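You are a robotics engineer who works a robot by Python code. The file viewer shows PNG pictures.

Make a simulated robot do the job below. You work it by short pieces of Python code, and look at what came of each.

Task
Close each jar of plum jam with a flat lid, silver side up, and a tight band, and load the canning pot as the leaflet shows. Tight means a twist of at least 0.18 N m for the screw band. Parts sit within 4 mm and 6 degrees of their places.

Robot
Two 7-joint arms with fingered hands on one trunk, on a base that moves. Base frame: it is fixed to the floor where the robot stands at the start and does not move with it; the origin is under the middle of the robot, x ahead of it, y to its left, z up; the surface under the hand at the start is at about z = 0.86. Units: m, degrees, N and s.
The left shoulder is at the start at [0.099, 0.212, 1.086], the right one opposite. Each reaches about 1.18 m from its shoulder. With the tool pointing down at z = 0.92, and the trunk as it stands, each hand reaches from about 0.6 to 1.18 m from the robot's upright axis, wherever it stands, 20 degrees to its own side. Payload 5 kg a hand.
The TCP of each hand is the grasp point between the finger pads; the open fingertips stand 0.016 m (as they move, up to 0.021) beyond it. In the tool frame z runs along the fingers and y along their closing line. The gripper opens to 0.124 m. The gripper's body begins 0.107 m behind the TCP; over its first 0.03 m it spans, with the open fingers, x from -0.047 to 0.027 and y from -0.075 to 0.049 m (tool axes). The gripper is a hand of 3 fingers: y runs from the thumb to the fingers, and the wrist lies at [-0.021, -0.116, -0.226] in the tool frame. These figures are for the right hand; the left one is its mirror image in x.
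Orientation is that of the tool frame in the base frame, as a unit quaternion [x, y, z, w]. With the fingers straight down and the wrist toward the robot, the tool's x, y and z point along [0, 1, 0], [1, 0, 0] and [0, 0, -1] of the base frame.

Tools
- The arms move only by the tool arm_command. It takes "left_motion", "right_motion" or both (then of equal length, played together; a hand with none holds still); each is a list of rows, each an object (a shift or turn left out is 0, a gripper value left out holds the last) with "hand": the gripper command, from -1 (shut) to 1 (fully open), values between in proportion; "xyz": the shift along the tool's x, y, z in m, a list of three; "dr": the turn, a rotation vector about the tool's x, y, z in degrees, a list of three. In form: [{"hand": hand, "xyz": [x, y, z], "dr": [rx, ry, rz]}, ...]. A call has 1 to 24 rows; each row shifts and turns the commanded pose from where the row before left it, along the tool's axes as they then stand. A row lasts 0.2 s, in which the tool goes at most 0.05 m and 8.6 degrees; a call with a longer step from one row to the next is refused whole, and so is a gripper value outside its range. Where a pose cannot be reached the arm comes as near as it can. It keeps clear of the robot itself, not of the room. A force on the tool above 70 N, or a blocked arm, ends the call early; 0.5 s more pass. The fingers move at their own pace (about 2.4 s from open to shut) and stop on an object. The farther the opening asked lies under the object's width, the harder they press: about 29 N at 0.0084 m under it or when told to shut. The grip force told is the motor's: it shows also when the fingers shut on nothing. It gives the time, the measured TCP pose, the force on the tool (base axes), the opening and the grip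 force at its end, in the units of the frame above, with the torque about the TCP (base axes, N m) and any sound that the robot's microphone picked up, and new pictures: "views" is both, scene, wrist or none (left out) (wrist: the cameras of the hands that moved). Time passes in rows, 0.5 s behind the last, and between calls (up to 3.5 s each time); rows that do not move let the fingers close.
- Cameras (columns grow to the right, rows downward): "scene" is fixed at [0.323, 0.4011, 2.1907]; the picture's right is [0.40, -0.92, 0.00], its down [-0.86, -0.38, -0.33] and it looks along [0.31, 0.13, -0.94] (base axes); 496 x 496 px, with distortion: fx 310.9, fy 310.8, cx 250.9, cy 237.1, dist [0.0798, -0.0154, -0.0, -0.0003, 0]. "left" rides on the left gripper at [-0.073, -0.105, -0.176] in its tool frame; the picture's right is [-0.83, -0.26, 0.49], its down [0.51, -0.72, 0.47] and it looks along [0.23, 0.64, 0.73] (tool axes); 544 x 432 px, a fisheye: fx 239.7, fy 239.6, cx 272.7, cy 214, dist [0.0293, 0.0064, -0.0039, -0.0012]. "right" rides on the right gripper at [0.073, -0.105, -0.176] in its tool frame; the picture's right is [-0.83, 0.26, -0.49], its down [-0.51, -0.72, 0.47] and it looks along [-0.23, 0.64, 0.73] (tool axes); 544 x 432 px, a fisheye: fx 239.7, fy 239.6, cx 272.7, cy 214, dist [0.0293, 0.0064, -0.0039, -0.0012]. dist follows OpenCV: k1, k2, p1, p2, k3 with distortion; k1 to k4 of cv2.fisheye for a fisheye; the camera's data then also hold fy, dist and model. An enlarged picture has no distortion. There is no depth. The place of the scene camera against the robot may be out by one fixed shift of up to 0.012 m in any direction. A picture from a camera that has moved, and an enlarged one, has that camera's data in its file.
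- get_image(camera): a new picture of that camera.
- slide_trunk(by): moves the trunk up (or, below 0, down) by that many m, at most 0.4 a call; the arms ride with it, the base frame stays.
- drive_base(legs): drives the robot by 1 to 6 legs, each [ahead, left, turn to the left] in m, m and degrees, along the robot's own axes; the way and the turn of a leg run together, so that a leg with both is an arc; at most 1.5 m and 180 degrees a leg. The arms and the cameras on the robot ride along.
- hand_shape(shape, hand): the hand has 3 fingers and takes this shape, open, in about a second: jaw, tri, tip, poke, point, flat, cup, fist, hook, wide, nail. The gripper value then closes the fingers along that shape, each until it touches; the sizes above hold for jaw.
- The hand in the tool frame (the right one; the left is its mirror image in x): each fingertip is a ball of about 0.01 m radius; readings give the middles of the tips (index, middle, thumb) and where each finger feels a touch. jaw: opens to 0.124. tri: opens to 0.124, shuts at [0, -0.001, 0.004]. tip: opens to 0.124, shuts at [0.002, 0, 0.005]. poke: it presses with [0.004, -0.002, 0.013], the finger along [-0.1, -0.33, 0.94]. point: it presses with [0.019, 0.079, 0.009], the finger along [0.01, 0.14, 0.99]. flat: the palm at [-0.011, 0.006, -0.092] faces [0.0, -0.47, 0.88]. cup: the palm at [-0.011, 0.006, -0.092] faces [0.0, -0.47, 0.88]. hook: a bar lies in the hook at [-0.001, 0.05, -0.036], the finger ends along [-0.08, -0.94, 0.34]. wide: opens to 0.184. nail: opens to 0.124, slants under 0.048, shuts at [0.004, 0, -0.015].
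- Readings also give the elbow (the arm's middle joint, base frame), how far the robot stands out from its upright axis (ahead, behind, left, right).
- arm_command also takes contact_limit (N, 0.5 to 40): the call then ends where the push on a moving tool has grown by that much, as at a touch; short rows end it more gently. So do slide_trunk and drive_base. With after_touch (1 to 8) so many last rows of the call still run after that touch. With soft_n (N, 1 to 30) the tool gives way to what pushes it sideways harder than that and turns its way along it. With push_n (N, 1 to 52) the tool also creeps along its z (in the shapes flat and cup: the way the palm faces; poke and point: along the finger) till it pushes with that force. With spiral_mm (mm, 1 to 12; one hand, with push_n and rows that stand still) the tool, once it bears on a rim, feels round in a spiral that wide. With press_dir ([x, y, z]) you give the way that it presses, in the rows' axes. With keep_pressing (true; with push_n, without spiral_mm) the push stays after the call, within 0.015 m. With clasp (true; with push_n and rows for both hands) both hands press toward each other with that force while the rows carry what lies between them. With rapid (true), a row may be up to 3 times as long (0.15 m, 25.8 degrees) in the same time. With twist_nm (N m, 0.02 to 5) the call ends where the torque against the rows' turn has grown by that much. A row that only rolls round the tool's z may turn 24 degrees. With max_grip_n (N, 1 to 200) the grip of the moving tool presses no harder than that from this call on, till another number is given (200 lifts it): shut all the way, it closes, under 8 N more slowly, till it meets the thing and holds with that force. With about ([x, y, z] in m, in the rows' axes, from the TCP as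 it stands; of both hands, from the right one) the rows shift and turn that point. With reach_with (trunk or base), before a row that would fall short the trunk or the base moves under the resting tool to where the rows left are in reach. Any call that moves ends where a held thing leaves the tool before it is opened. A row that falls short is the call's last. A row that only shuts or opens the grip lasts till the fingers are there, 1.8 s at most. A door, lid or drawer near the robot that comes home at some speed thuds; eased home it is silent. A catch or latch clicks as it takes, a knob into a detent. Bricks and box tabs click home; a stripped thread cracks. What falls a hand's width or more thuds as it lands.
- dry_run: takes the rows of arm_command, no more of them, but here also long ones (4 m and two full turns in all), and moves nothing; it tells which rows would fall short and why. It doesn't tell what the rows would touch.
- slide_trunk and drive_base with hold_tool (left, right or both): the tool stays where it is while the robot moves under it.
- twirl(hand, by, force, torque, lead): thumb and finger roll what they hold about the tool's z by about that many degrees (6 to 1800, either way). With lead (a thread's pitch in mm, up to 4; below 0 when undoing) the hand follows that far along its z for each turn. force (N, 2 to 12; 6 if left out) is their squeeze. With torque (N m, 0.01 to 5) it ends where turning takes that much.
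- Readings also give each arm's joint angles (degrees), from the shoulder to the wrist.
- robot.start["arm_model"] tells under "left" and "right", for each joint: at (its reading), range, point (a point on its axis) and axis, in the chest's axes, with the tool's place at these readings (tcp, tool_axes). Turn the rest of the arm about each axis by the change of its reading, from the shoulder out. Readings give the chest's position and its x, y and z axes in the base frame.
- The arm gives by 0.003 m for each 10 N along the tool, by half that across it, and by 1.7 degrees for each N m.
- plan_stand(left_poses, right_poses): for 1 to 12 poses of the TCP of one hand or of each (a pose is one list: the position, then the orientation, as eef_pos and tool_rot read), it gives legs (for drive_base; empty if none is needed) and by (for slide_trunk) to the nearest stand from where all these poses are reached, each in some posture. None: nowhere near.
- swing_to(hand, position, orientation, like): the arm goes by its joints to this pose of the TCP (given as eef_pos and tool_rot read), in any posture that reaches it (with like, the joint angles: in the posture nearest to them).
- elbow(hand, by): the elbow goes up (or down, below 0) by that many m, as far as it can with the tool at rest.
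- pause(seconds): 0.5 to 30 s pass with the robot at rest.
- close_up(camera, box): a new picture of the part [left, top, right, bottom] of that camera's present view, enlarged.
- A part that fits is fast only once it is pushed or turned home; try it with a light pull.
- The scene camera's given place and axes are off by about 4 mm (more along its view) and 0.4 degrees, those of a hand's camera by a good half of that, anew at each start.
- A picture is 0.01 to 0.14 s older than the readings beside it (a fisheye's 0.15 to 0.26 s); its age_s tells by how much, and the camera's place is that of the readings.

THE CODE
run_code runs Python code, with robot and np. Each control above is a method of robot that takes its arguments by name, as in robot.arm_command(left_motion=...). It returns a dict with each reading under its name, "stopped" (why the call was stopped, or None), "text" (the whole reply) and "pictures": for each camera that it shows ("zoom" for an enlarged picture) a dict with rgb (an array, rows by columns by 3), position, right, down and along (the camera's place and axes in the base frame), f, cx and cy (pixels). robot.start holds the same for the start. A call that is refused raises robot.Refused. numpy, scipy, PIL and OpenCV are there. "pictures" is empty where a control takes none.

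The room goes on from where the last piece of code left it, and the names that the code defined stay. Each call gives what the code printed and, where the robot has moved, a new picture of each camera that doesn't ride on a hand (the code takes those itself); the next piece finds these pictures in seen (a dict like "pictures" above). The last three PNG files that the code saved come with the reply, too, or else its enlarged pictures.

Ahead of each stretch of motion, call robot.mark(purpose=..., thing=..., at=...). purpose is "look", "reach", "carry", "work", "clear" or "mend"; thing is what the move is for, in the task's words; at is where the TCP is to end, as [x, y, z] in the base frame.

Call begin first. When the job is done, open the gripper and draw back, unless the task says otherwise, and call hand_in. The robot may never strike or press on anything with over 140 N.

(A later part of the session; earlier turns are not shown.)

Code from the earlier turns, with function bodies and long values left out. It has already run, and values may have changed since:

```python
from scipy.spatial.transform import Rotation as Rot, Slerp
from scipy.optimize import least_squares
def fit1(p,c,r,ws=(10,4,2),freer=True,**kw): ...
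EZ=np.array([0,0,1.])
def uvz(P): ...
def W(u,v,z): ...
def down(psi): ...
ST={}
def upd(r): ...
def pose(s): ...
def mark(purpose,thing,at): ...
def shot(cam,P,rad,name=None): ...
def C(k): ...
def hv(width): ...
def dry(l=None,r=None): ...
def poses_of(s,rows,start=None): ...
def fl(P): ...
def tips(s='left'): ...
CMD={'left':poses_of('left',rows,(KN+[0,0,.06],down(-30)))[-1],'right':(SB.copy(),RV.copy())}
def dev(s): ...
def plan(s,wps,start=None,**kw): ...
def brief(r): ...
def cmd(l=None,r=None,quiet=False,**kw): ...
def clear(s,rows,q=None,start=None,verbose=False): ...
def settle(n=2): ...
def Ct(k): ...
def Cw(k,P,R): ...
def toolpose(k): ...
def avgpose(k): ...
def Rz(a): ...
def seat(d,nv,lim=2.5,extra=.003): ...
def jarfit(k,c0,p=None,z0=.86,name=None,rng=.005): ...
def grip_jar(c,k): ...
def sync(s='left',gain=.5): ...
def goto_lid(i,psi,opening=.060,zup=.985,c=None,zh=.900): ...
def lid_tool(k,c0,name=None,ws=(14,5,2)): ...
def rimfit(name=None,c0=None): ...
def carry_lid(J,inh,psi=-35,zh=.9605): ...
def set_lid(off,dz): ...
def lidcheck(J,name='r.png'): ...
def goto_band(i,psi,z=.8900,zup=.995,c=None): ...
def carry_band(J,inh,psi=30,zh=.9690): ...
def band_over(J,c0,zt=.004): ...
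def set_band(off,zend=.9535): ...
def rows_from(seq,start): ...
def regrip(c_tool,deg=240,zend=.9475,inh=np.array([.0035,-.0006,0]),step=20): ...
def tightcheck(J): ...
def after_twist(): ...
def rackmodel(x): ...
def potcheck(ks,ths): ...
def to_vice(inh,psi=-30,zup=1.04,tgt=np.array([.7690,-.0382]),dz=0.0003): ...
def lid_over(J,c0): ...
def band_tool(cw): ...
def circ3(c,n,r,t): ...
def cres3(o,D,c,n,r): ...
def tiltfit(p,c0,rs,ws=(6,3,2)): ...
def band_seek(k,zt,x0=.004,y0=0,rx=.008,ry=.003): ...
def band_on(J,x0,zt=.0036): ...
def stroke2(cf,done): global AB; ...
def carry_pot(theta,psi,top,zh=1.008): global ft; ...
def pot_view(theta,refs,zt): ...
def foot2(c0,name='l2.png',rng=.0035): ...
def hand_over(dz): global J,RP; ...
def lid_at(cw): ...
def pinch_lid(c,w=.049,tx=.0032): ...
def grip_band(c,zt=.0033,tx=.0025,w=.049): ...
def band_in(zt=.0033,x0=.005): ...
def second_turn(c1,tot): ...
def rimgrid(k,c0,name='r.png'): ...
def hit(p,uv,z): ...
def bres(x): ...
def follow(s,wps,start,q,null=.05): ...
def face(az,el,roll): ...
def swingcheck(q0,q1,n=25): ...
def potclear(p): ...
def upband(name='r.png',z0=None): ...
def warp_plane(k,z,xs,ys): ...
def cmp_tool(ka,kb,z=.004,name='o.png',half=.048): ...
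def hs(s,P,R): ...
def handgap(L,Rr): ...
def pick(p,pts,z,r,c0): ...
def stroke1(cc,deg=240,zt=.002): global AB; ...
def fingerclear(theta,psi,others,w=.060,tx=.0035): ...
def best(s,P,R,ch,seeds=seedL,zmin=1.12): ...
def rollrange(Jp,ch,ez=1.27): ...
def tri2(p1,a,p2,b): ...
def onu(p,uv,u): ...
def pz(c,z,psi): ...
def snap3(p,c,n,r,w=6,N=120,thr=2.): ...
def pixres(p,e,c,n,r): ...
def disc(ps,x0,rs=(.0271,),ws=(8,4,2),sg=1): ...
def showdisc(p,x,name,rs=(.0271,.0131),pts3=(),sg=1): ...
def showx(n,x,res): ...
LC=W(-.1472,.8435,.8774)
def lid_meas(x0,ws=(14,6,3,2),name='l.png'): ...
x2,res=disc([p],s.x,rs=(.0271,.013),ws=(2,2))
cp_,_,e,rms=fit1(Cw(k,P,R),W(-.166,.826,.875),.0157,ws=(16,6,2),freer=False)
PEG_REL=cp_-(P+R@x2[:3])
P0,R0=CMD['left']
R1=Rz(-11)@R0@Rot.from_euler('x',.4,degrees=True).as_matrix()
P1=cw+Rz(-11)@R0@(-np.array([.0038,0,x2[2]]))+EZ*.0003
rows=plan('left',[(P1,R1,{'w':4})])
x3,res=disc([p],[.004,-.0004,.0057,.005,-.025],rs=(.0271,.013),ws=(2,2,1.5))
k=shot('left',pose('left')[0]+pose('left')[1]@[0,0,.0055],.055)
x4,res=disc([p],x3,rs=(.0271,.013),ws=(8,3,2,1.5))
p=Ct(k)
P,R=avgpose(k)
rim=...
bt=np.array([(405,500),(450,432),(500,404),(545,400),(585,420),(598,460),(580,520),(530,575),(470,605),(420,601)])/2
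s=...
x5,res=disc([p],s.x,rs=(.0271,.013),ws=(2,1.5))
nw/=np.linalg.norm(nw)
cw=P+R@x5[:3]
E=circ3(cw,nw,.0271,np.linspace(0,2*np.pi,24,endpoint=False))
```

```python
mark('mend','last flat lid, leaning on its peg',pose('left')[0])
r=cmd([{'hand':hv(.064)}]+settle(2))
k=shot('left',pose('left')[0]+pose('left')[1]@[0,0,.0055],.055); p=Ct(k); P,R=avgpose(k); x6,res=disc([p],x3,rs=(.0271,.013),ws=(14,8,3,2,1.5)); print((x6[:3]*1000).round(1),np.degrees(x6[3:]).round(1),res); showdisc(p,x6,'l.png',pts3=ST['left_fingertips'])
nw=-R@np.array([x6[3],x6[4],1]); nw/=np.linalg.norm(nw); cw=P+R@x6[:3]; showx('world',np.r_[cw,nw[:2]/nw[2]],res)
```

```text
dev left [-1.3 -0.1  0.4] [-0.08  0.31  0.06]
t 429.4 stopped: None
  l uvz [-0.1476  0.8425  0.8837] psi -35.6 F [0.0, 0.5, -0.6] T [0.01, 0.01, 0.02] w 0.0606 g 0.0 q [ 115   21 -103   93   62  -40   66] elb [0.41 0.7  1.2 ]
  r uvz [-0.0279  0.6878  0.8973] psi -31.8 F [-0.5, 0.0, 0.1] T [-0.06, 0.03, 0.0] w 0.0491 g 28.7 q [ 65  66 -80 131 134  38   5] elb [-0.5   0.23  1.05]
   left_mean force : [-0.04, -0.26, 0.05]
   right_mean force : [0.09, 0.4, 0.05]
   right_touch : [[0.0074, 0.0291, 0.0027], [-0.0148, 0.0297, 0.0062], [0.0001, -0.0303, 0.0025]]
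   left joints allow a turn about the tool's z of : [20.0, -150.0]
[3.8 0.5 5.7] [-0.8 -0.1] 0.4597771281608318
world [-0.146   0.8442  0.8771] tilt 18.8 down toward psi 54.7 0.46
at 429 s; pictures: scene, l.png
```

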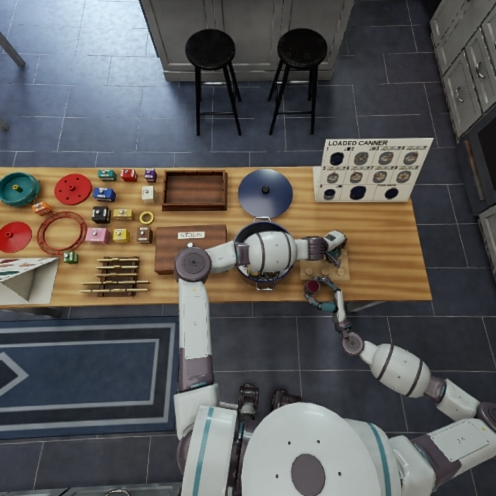

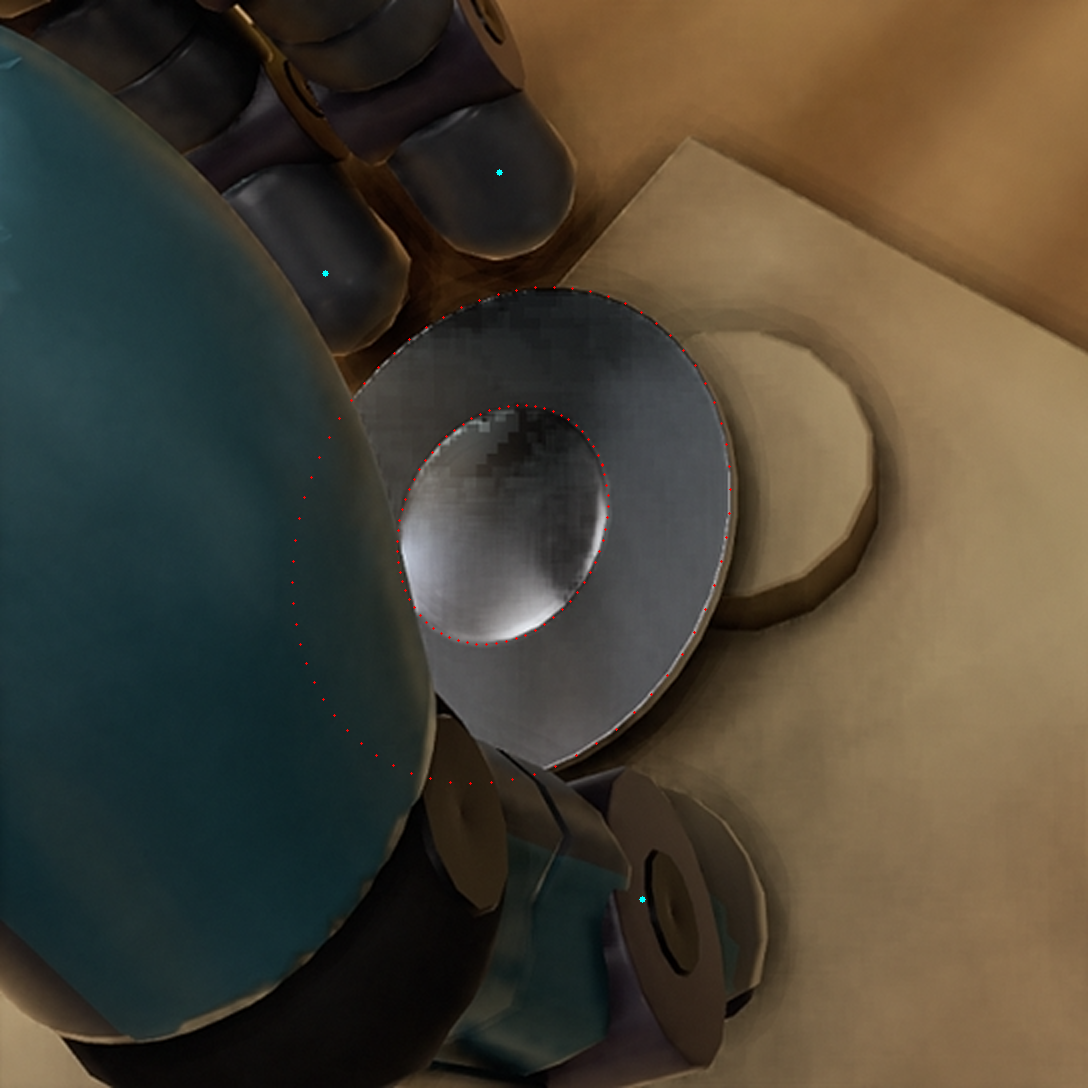

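```python
LC=cw.copy(); PEG=LC+PEG_REL; PEG[2]=.875; dirp=(PEG-LC)*[1,1,0]; dist=np.linalg.norm(dirp); dirp/=dist; print(dist,uvz(dirp))
Rp=down(-120)@Rot.from_euler('x',-8,degrees=True).as_matrix(); print('thumb side lower by',(Rp@[0,-1,0])[2])
TIP=np.array([-.019,.079,.009]); PP=np.r_[(LC+dirp*.016)[:2],.8794]
Pt=PP+EZ*.045-Rp@TIP; sync('left',.3); P0,R0=CMD['left']
rows=plan('left',[(P0-R0[:,2]*.035,R0,{'r':.012,'v':.015}),(Pt,Rp)])+settle(1); clear('left',rows); handgap(rows,[{}]*len(rows)); d=dry(rows); print(uvz(Pt),'wrist',uvz(Pt+Rp@[.021,-.116,-.226]))
mark('mend','last flat lid, to slide it back onto its peg',Pt); r=cmd(rows)
r=upd(robot.hand_shape(shape='point',hand='left')); brief(r); print(ST['left_fingertips'],[uvz(t).round(4) for t in tips()])
k=shot('left',LC+[0,0,.01],.07,'l.png'); kr=shot('right',LC+[0,0,.03],.09,'r.png')
```

```text
0.0252827301839895 [-0.8139 -0.5811 -0.    ]
thumb side lower by -0.13917310096006544
15 rows: pot clearance 0.047, joint margin 37, err 0.000, end q [103  14 -74  61 113 -75 -70] elb [0.35 0.7  1.12]
[(57, -8), (61, -8), (63, -8), (66, -8), (71, -8), (78, -8), (86, -8), (95, -8), (104, -8), (114, -8), (124, -8), (122, -8), (120, -8), (118, -8), (118, -8)]
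15 rows; ['every row is in reach']
[-0.0997  0.8911  0.9223] wrist [0.0166 0.9825 1.13  ]
 dev left [-0.2  0.6  0.4] [-0.11 -0.1   0.31]
t 432.8 stopped: None
  l uvz [-0.0999  0.8917  0.9227] psi -119.7 F [0.1, 0.0, -0.1] T [0.01, 0.01, 0.03] w 0.0608 g 0.0 q [106  15 -82  61 120 -72 -72] elb [0.36 0.7  1.14]
  r uvz [-0.0279  0.6878  0.8972] psi -31.9 F [0.7, 0.1, 0.2] T [-0.03, -0.01, 0.02] w 0.0488 g 29.4 q [ 65  66 -80 131 134  38   5] elb [-0.5   0.23  1.05]
   right_touch : [[0.0078, 0.0291, 0.0032], [-0.0149, 0.0293, 0.0063], [0.0, -0.0301, 0.0018]]
   left joints allow a turn about the tool's z of : [90.0, -240.0]
t 434.4 stopped: None
  l uvz [-0.1002  0.8917  0.9228] psi -120.2 F [-1.1, 0.3, -0.1] T [-0.04, -0.05, 0.01] w 0.0001 g 0.0 q [106  14 -82  61 120 -72 -72] elb [0.36 0.7  1.14]
  r uvz [-0.0279  0.6878  0.8973] psi -31.8 F [1.2, 1.2, 0.2] T [-0.08, -0.01, 0.0] w 0.0488 g 29.1 q [ 65  66 -80 131 134  38   5] elb [-0.5   0.23  1.05]
   right_touch : [[0.0086, 0.0301, 0.0025], [-0.0157, 0.0296, 0.0057], [-0.0001, -0.0295, 0.002]]
[[-0.0188, 0.0807, -0.0013], [0.0139, -0.01, -0.0617], [-0.0233, 0.0515, -0.0282]] [array([-0.1597,  0.8353,  0.9352]), array([-0.0912,  0.9129,  0.9825]), array([-0.1292,  0.8478,  0.9578])]
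at 434 s; pictures: scene, l.png, r.png
```

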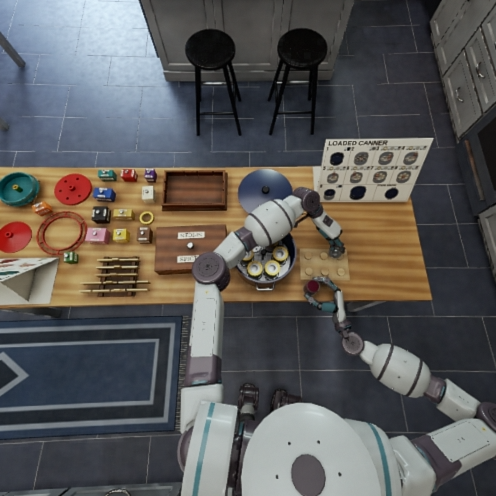

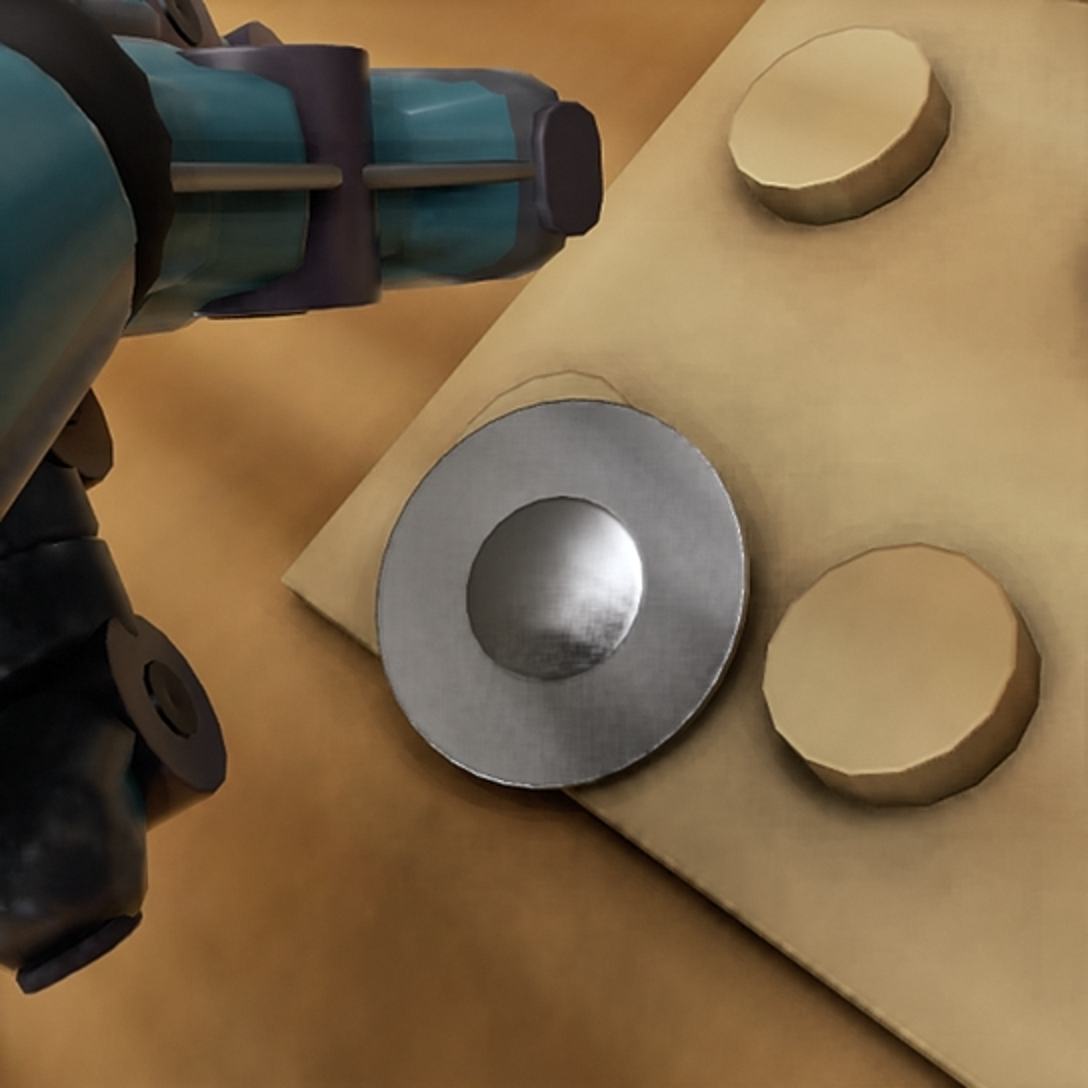

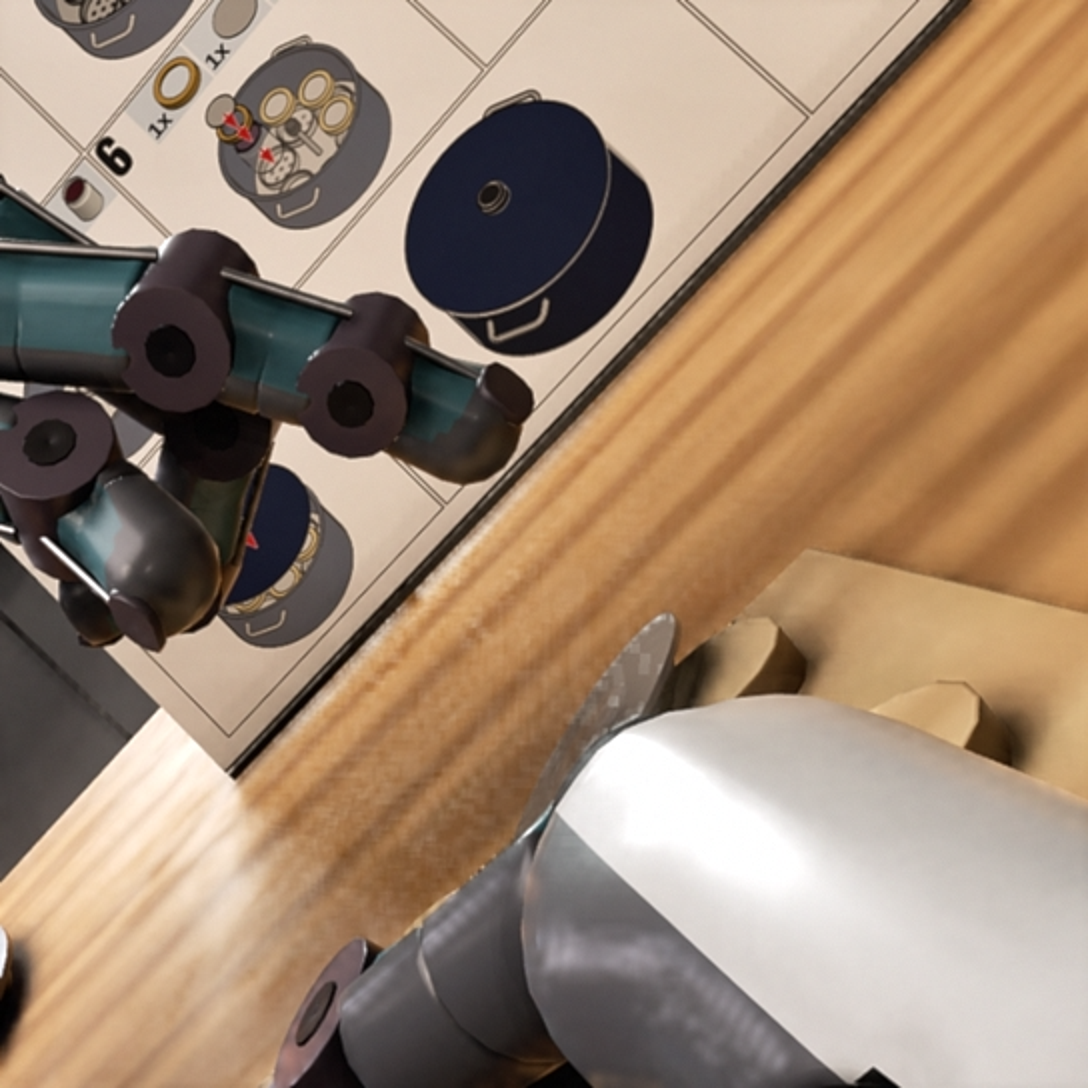

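```python
P,R=avgpose(k); p=Cw(k,P,R); x7,res=disc([p],np.r_[LC,nw[:2]/nw[2]],rs=(.0271,.013),ws=(14,6,3,2)); showx('now',x7,res)
o=p['position']; LCn=o+(x7[:3]-o)*(.8771-o[2])/(x7[2]-o[2]); print(uvz(LCn))
c1_,_,e,rms=fit1(p,W(-.098,.831,.875),.0157,ws=(16,6,2),freer=False); print('peg 1',uvz(c1_),len(e))
tipc=P+R@[-.0189,.0795,-.0011]; print('tip',uvz(tipc)); PPn=LCn+dirp*.016; d=np.r_[(PPn-tipc)[:2],.8794+.0105-tipc[2]]; print(uvz(d))
sync('left',.4); P0,R0=CMD['left']; rows=plan('left',[(P0+[d[0],d[1],d[2]+.014],R0,{'v':.02})]); clear('left',rows+plan('left',[(P0+d+dirp*.018,R0)],start=poses_of('left',rows,CMD['left'])[-1]))
```

```text
now [-0.1458  0.8465  0.8777] tilt 18.9 down toward psi 52.7 0.25
[-0.1464  0.8463  0.8771]
peg 1 [-0.0982  0.8331  0.875 ] 86
tip [-0.159   0.8356  0.9351]
[-0.0004  0.0015 -0.0452]
5 rows: pot clearance 0.016, joint margin 35, err 0.000, end q [101  12 -78  59 114 -72 -73] elb [0.34 0.69 1.11]
at 434 s; pictures: none, as the robot has not moved
```

```python
mark('mend','last flat lid, to slide it back onto its peg',P0+d)
r=upd(robot.elbow(hand='left',by=.05)); brief(r); print(dev('left'))
rows=plan('left',[(P0+[d[0],d[1],d[2]+.012],R0,{'v':.01}),(P0+d-EZ*.002,R0,{'v':.003})]); clear('left',rows); r=cmd(rows,contact_limit=1.8); print([uvz(t).round(4) for t in tips()])
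k=shot('left',LCn+[0,0,.005],.06,'l.png'); kr=shot('right',LCn+[0,0,.01],.05,'r.png'); ks=shot('scene',LCn,.06,'s.png')
```

```text
t 435.4 stopped: None
  l uvz [-0.1001  0.8916  0.9225] psi -120.2 F [-0.1, 0.1, 0.0] T [-0.01, -0.01, -0.01] w 0.0001 g 0.1 q [113  15 -94  61 132 -67 -76] elb [0.36 0.71 1.19]
  r uvz [-0.0278  0.6879  0.8973] psi -31.8 F [-0.1, -0.1, 0.4] T [-0.06, 0.0, 0.02] w 0.0488 g 29.0 q [ 65  66 -80 131 134  38   5] elb [-0.5   0.23  1.05]
   right_touch : [[0.0081, 0.0288, 0.0034], [-0.0151, 0.0295, 0.0061], [-0.0001, -0.03, 0.0017]]
(array([-0.2,  0.3, -0. ]), array([-0.05,  0.02, -0.09]))
9 rows: pot clearance 0.019, joint margin 34, err 0.000, end q [103  13 -82  58 118 -71 -75] elb [0.35 0.7  1.12]
 dev left [1.2 0.6 0. ] [-0.01 -0.08 -0.21]
t 438.6 stopped: stopped in row 9 (left hand): the force on the tool changed by as much as was asked; the commanded pose now lies on the row's line, as far along as the tool got
  l uvz [-0.0991  0.8934  0.8768] psi -120.3 F [-0.3, -0.1, 2.1] T [-0.1, 0.06, 0.04] w 0.0001 g 0.1 q [110  14 -94  58 131 -66 -79] elb [0.35 0.71 1.16]
  r uvz [-0.0279  0.6878  0.8973] psi -31.8 F [0.2, 0.6, 0.3] T [-0.08, -0.02, 0.03] w 0.0488 g 28.8 q [ 65  66 -80 131 134  38   5] elb [-0.5   0.23  1.05]
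   left_touch : [[-0.0183, 0.0772, 0.008], None, None]
   right_touch : [[0.0086, 0.0284, 0.003], [-0.0151, 0.0288, 0.0059], [0.0001, -0.0299, 0.0018]]
   left joints allow a turn about the tool's z of : [60.0, -60.0]
   stopped in row 9 (left hand) : the force on the tool changed by as much as was asked; the commanded pose now lies on the row's line, as far along as the tool got
[array([-0.1558,  0.8381,  0.8878]), array([-0.0898,  0.9147,  0.9438]), array([-0.1153,  0.8569,  0.9131])]
at 439 s; pictures: scene, l.png, r.png, s.png
```

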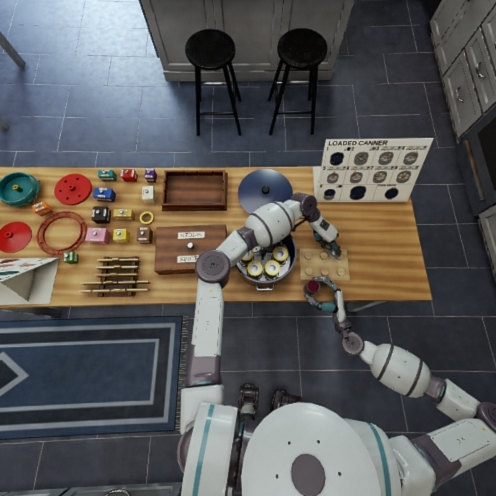

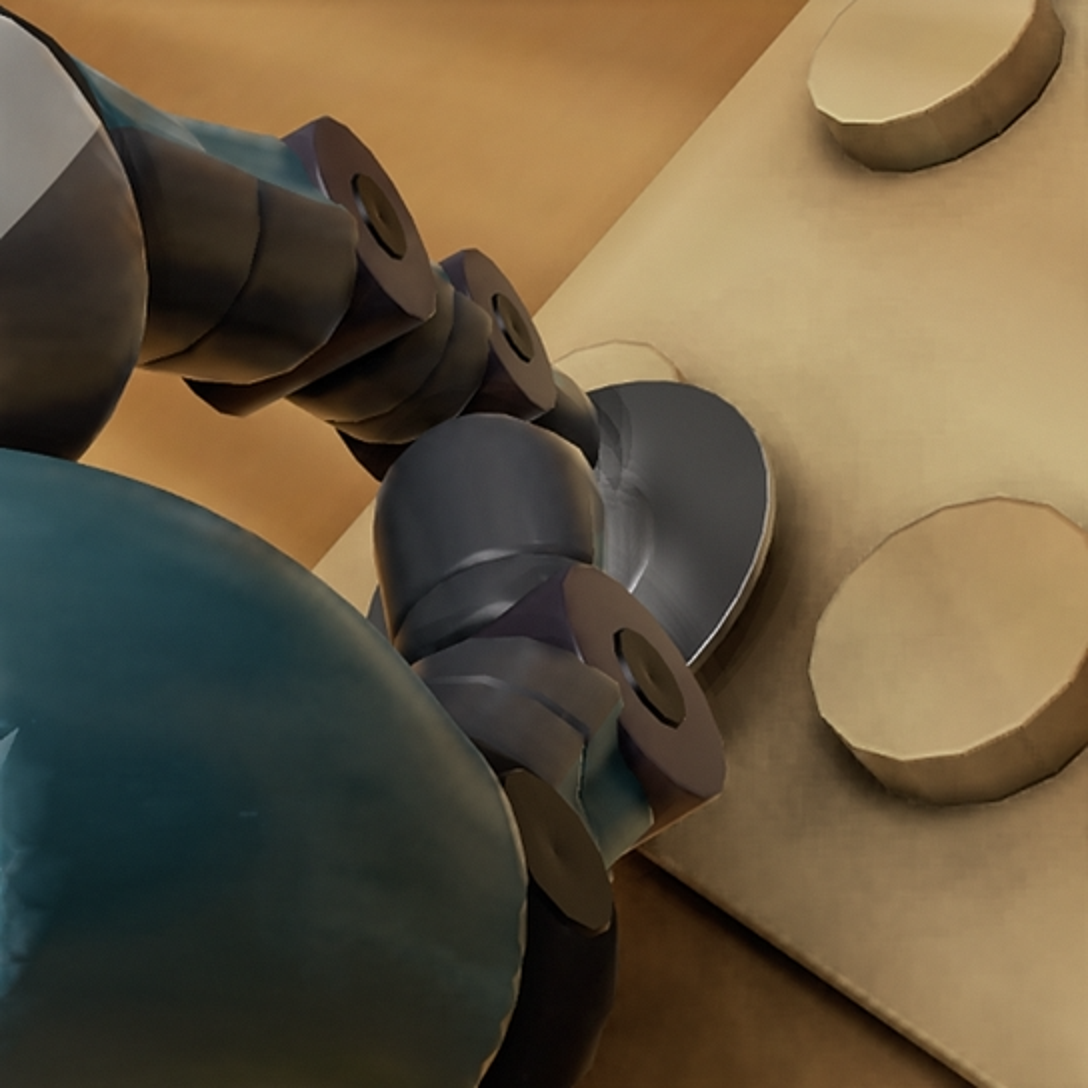

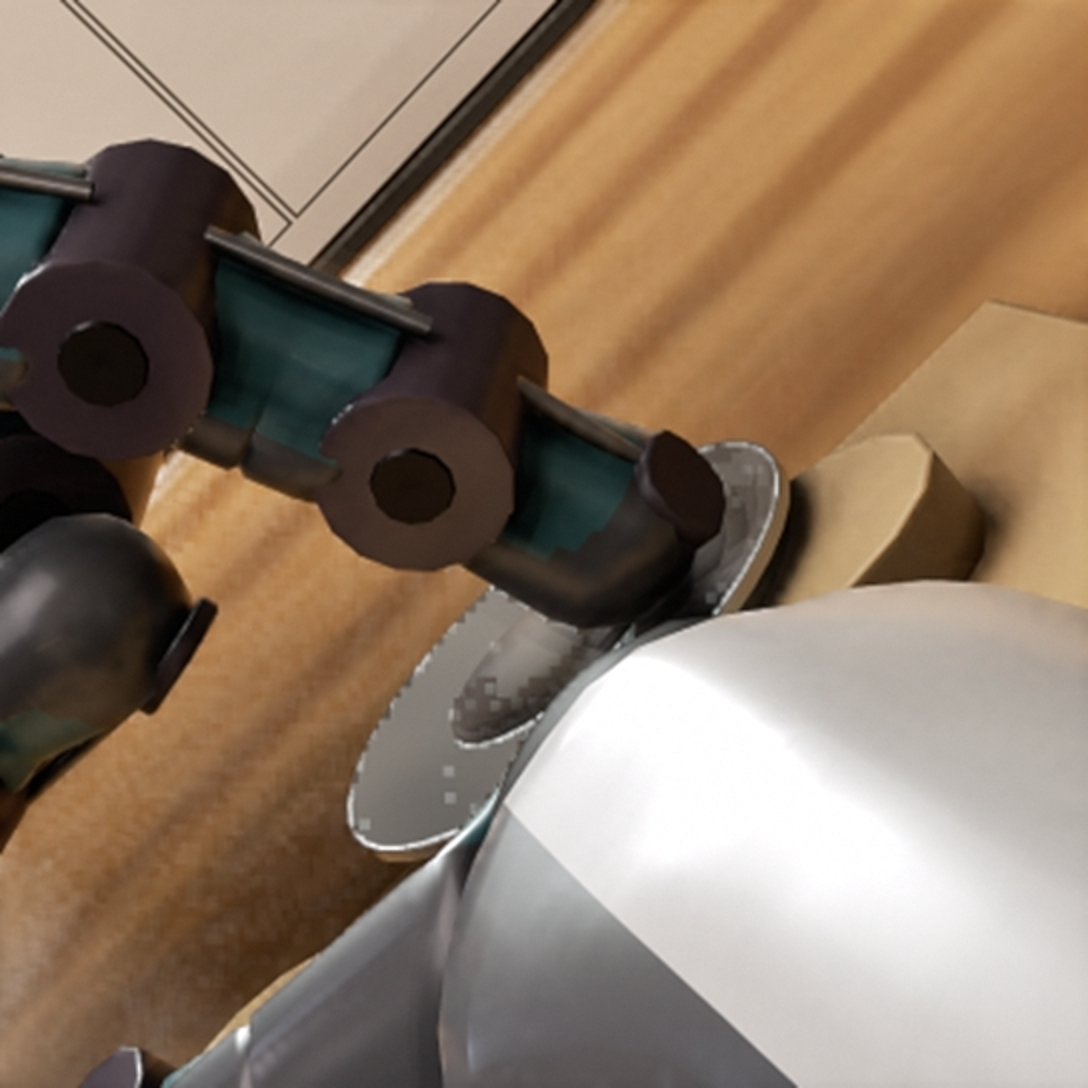

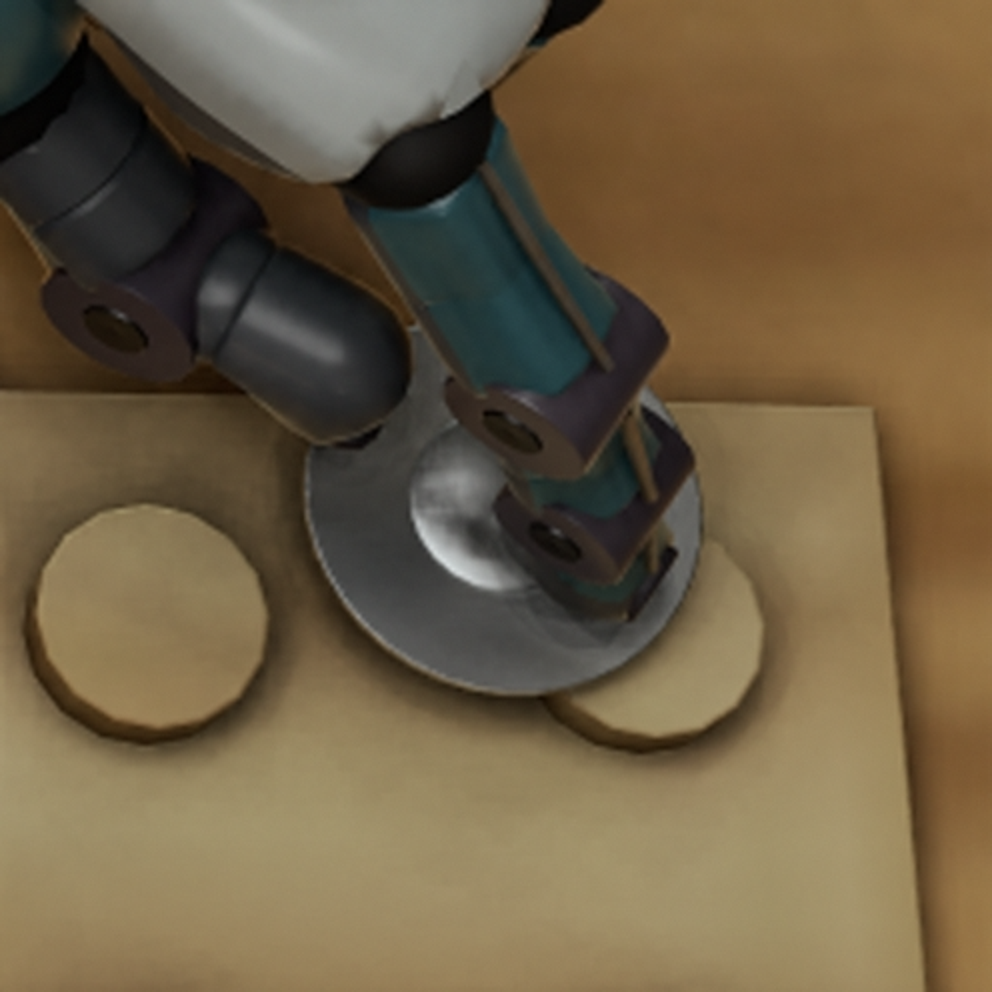

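```python
p=C(ks)
def circfit(p,pts,z,r,c0):
    e=np.array(pts,float)/2; s=least_squares(lambda x:pixres(p,e,[x[0],x[1],z],[0,0,1],r),c0[:2],x_scale=1e-3); return np.r_[s.x,z],np.abs(s.fun).max()
cl,e1=circfit(p,[(305,480),(320,560),(380,640),(470,686),(540,690),(630,650),(690,580),(703,510),(690,450)],.8794,.0271,LCn); cg,e2=circfit(p,[(712,541),(748,572),(764,625),(748,690),(700,728),(640,738),(590,725)],.875,.0157,PEG)
print(uvz(cl),e1,uvz(cg),e2); dv=(cg-cl)*[1,1,0]; print(uvz(dv),np.linalg.norm(dv))
dv=dv/np.linalg.norm(dv)*min(.021,np.linalg.norm(dv)-.004); P0,R0=CMD['left']
rows=[{'xyz':fl(R0.T@dv*f_)} for f_ in (.08,.14,.17,.17,.17,.17,.10)]+[{}]
mark('mend','last flat lid, slid back onto its peg',P0+dv); r=cmd(rows,push_n=2.5); CMD['left']=pose('left')
ks=shot('scene',cg,.06,'s.png'); kr=shot('right',cg+[0,0,.01],.05,'r.png'); k=shot('left',cg,.06,'l.png')
```

```text
[-0.1467  0.8447  0.8794] 2.4117292105160755 [-0.166   0.8274  0.875 ] 3.213987058130677
[-0.0194 -0.0173 -0.    ] 0.025974719563912525
 dev left [ 1.  -0.1 -1.3] [-0.01 -0.08 -0.21]
t 440.6 stopped: None
  l uvz [-0.115   0.8787  0.8755] psi -120.3 F [-0.3, -0.5, 0.0] T [-0.06, 0.03, 0.02] w 0.0001 g 0.1 q [109  13 -94  60 130 -64 -77] elb [0.35 0.71 1.16]
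  r uvz [-0.0278  0.6878  0.8972] psi -31.8 F [0.4, -0.3, -0.6] T [-0.09, -0.01, 0.04] w 0.0488 g 29.3 q [ 65  66 -80 131 134  38   5] elb [-0.5   0.23  1.05]
   left_touch : [[-0.0191, 0.0767, 0.0076], None, None]
   right_touch : [[0.0078, 0.0293, 0.0024], [-0.0144, 0.029, 0.0059], [-0.0003, -0.0305, 0.0018]]
   left joints allow a turn about the tool's z of : [90.0, -50.0]
at 441 s; pictures: scene, s.png, r.png, l.png
```

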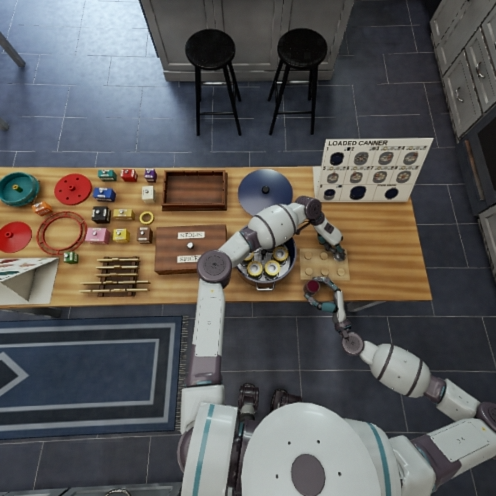

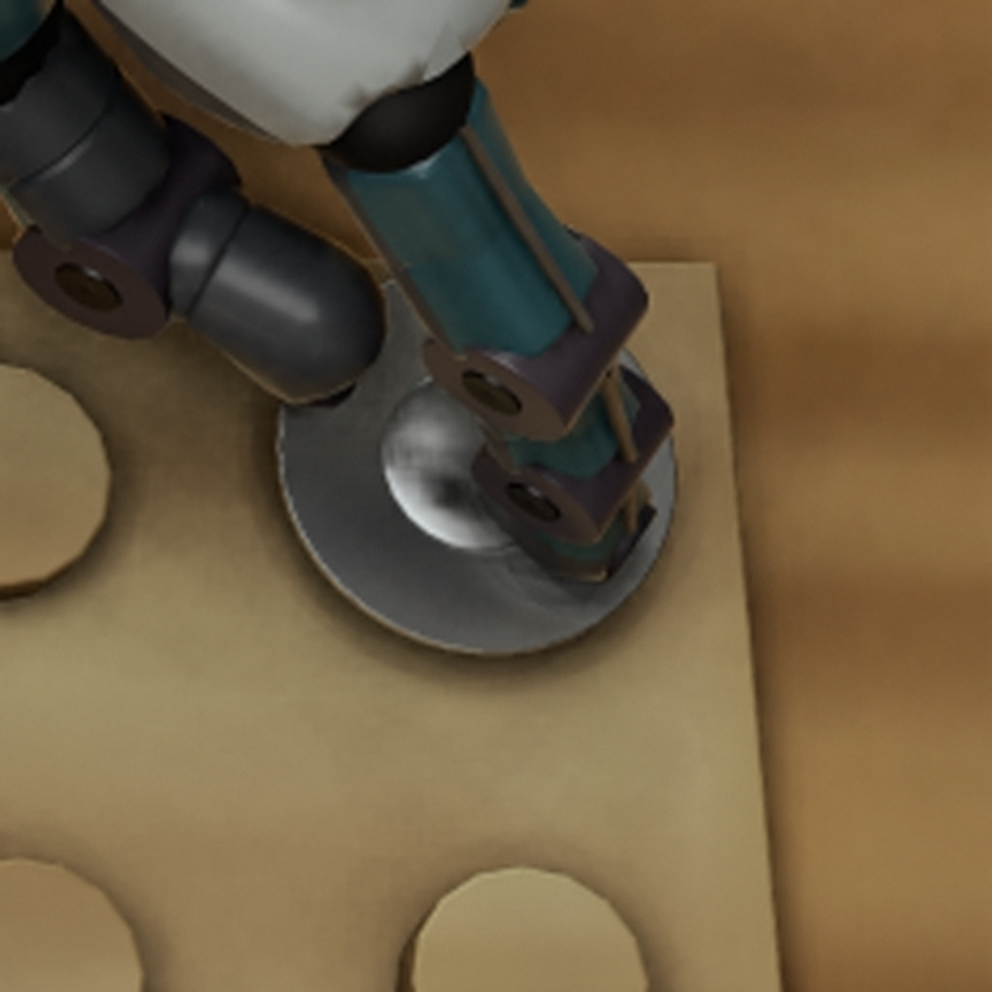

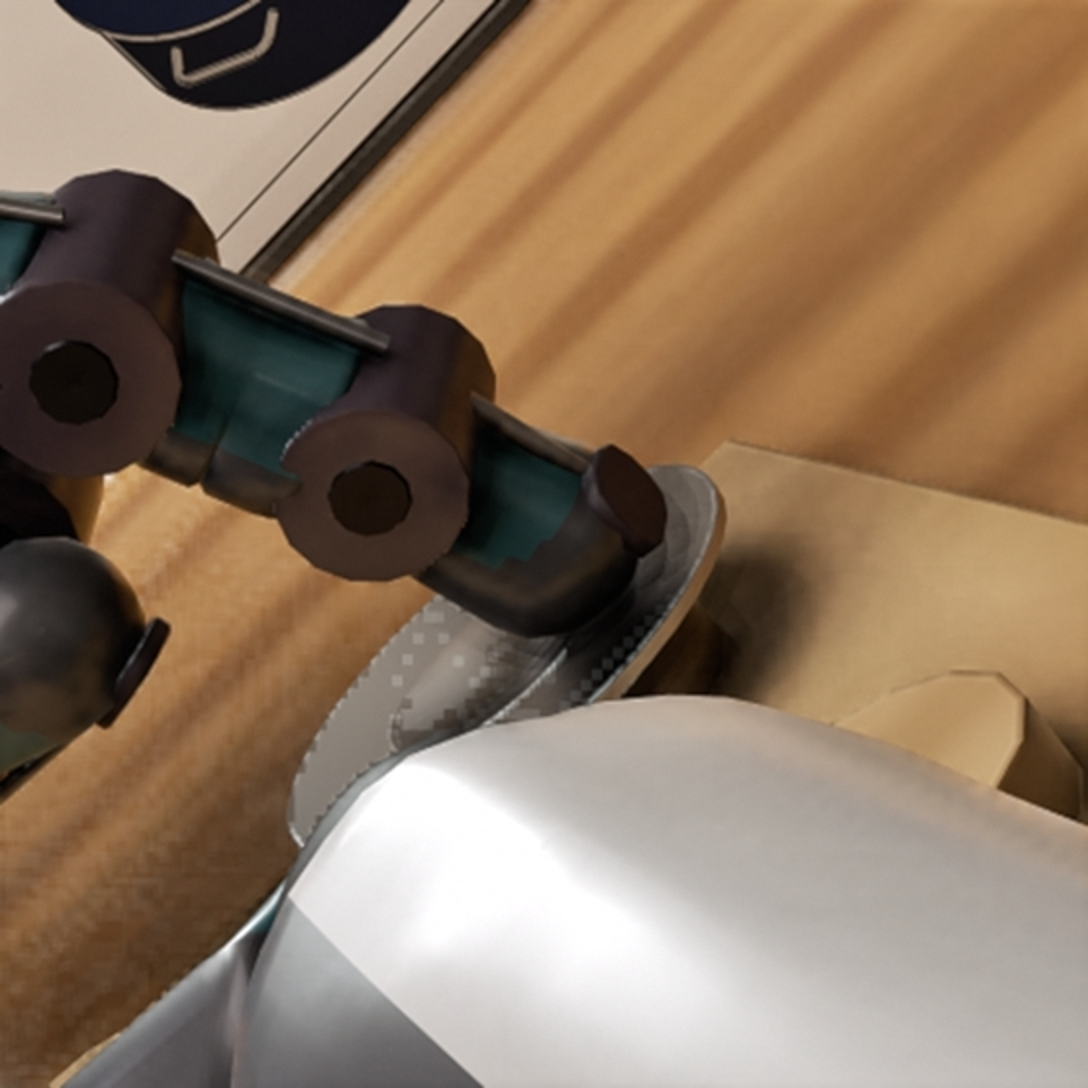

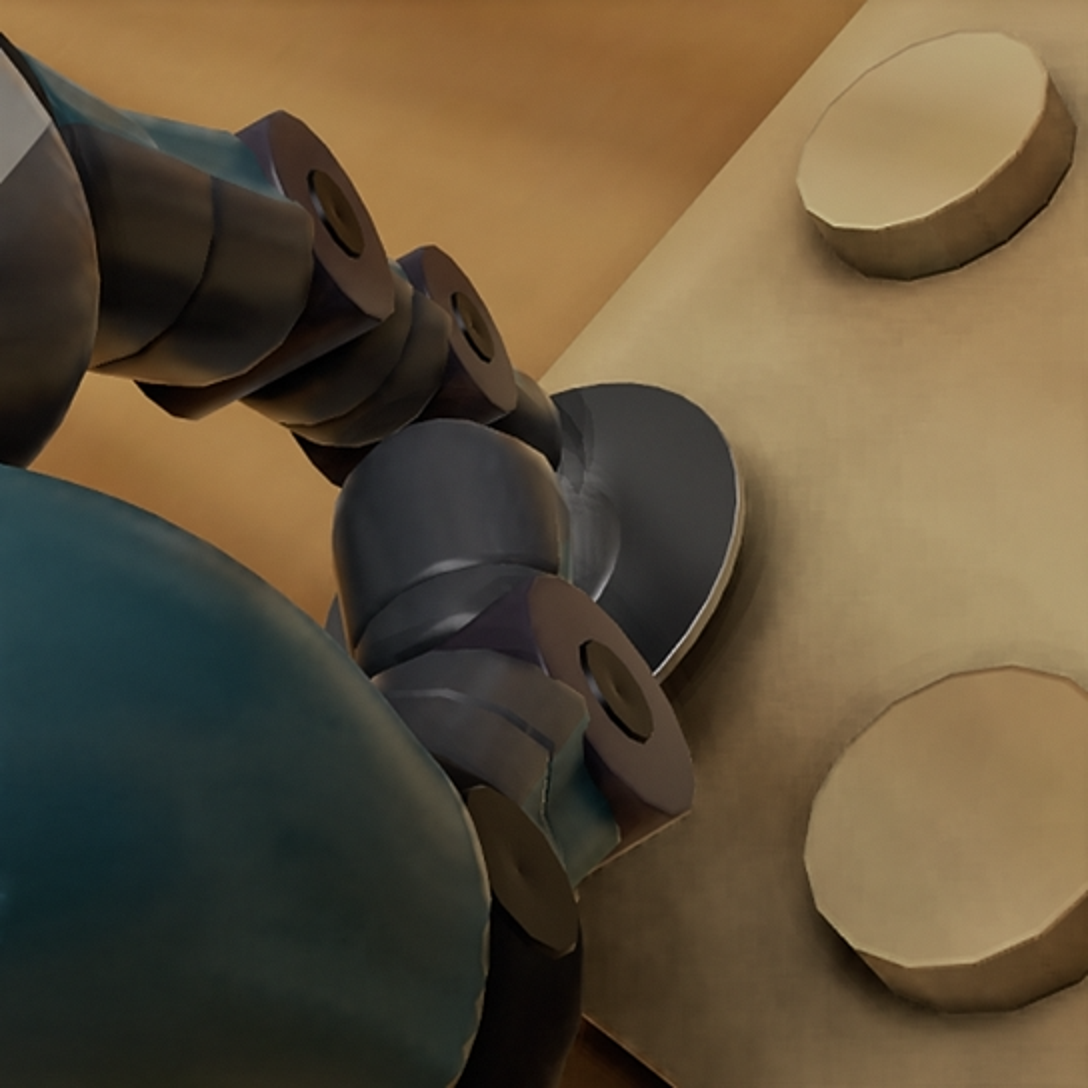

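```python
p=C(ks); cl,e1=circfit(p,[(278,440),(290,510),(350,600),(430,645),(500,652),(590,622),(655,555),(677,480),(668,425)],.8794,.0271,cg); print(uvz(cl),e1)
P0,R0=CMD['left']; Rg=down(-35)@Rot.from_euler('x',-.7,degrees=True).as_matrix(); Pg=cl-Rg@[.0035,0,.0036]
rows=plan('left',[(P0+EZ*.03,R0,{'r':.012,'v':.015}),(Pg+EZ*.055,Rg)]); clear('left',rows); d=dry(rows)
mark('reach','last flat lid',Pg); r=cmd(rows,quiet=True)
r=upd(robot.hand_shape(shape='jaw',hand='left'))
rows=plan('left',[(Pg+EZ*.017,Rg,{'v':.012,'hand':hv(.060)})],N=5)+settle(3); r=cmd(rows)
P,R=pose('left'); c0=R.T@(cl-P); n0=R.T@-EZ; print('by pose',c0*1000,np.degrees(n0[:2])); x,xb,k=lid_meas([*c0,n0[0],n0[1]]); print(ST['left_fingertips'])
```

```text
[-0.163   0.8299  0.8794] 1.9706004720161436
14 rows: pot clearance 0.040, joint margin 36, err 0.000, end q [ 121   14 -103   95   57  -60   69] elb [0.35 0.71 1.25]
14 rows; ['every row is in reach']
 dev left [-0.6  1.9  0.9] [-0.07  0.22  0.15]
t 447.3 stopped: None
  l uvz [-0.1664  0.8297  0.9009] psi -34.9 F [-0.4, 0.1, 0.0] T [0.04, 0.04, 0.0] w 0.0593 g 0.1 q [ 129   10 -116   94   59  -49   78] elb [0.32 0.7  1.31]
  r uvz [-0.028   0.688   0.8975] psi -31.8 F [0.8, -0.2, 1.6] T [-0.05, 0.0, -0.01] w 0.0492 g 28.8 q [ 65  66 -80 131 134  38   4] elb [-0.51  0.23  1.05]
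   left_mean force : [0.1, 0.05, 0.02]
   right_mean force : [1.08, 0.2, 0.93]
   right_touch : [[0.0089, 0.029, 0.0033], [-0.0154, 0.0291, 0.0057], [0.0002, -0.0303, 0.0029]]
   left joints allow a turn about the tool's z of : [30.0, -140.0]
by pose [ 2.8009 -2.0839 21.4893] [-0.221  -0.6307]
rim [ 7.7  5.8 34.3] [0.5 6.1] 0.31 with button [ 7.6  5.6 33.9] [1.2 5.7] 0.65
[[-0.0074, 0.0386, 0.0049], [0.0161, 0.0396, 0.0058], [0.0001, -0.0405, 0.003]]
at 447 s; pictures: scene, l.png
```

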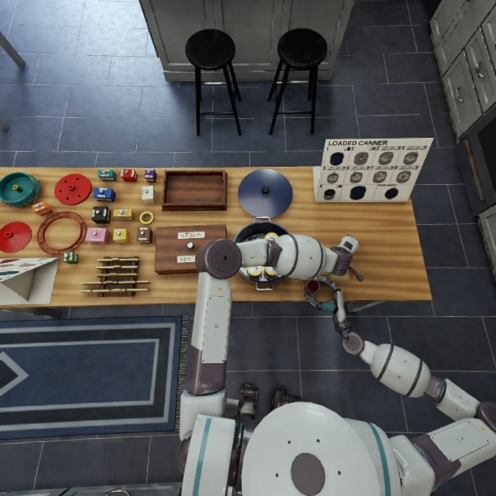

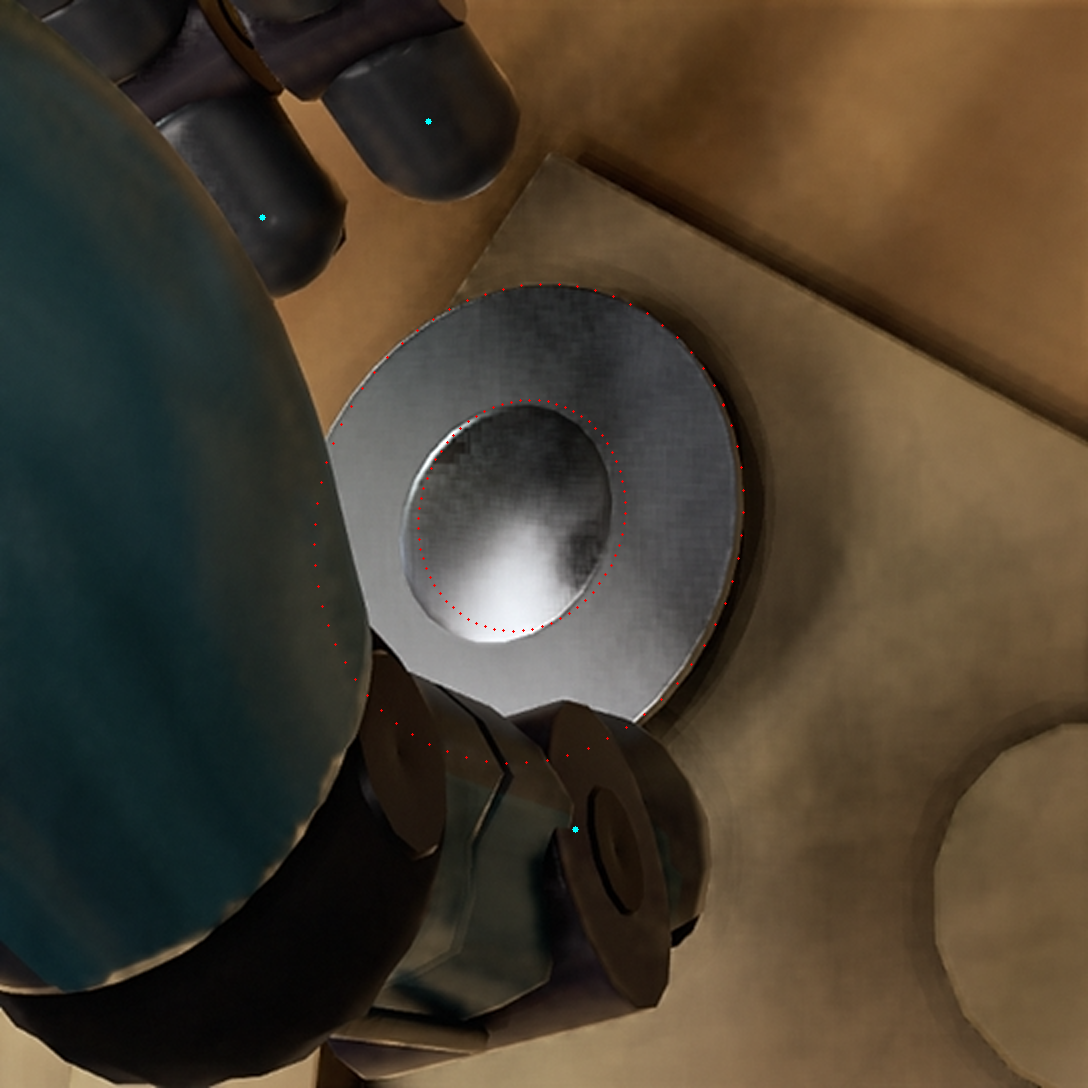

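```python
c,b=lid_tool(k,c0,None,ws=(20,8,3,2)); x8,res=disc([Ct(k)],[*b,n0[0],n0[1]],rs=(.0271,.013),ws=(3,2,1.5)); print((x8[:3]*1000).round(1),np.degrees(x8[3:]).round(1),res); showdisc(Ct(k),x8,'l.png',pts3=ST['left_fingertips']); print(toolpose(k)[0],pose('left')[0],CMD['left'][0])
```

```text
rim [ 4.3 -1.3 21.5] 65 0.5 free [ 3.9 -2.2 19.6] | button [ 4.6 -1.2 21.5] 78 0.5 free [ 7.1  2.2 27.7]
[ 4.6 -1.1 21. ] [-1.1 -0.7] 0.39637991476310924
[0.8253 0.1896 0.9001] [0.8247 0.1898 0.9009] [0.8227 0.1895 0.9   ]
at 447 s; pictures: l.png
```

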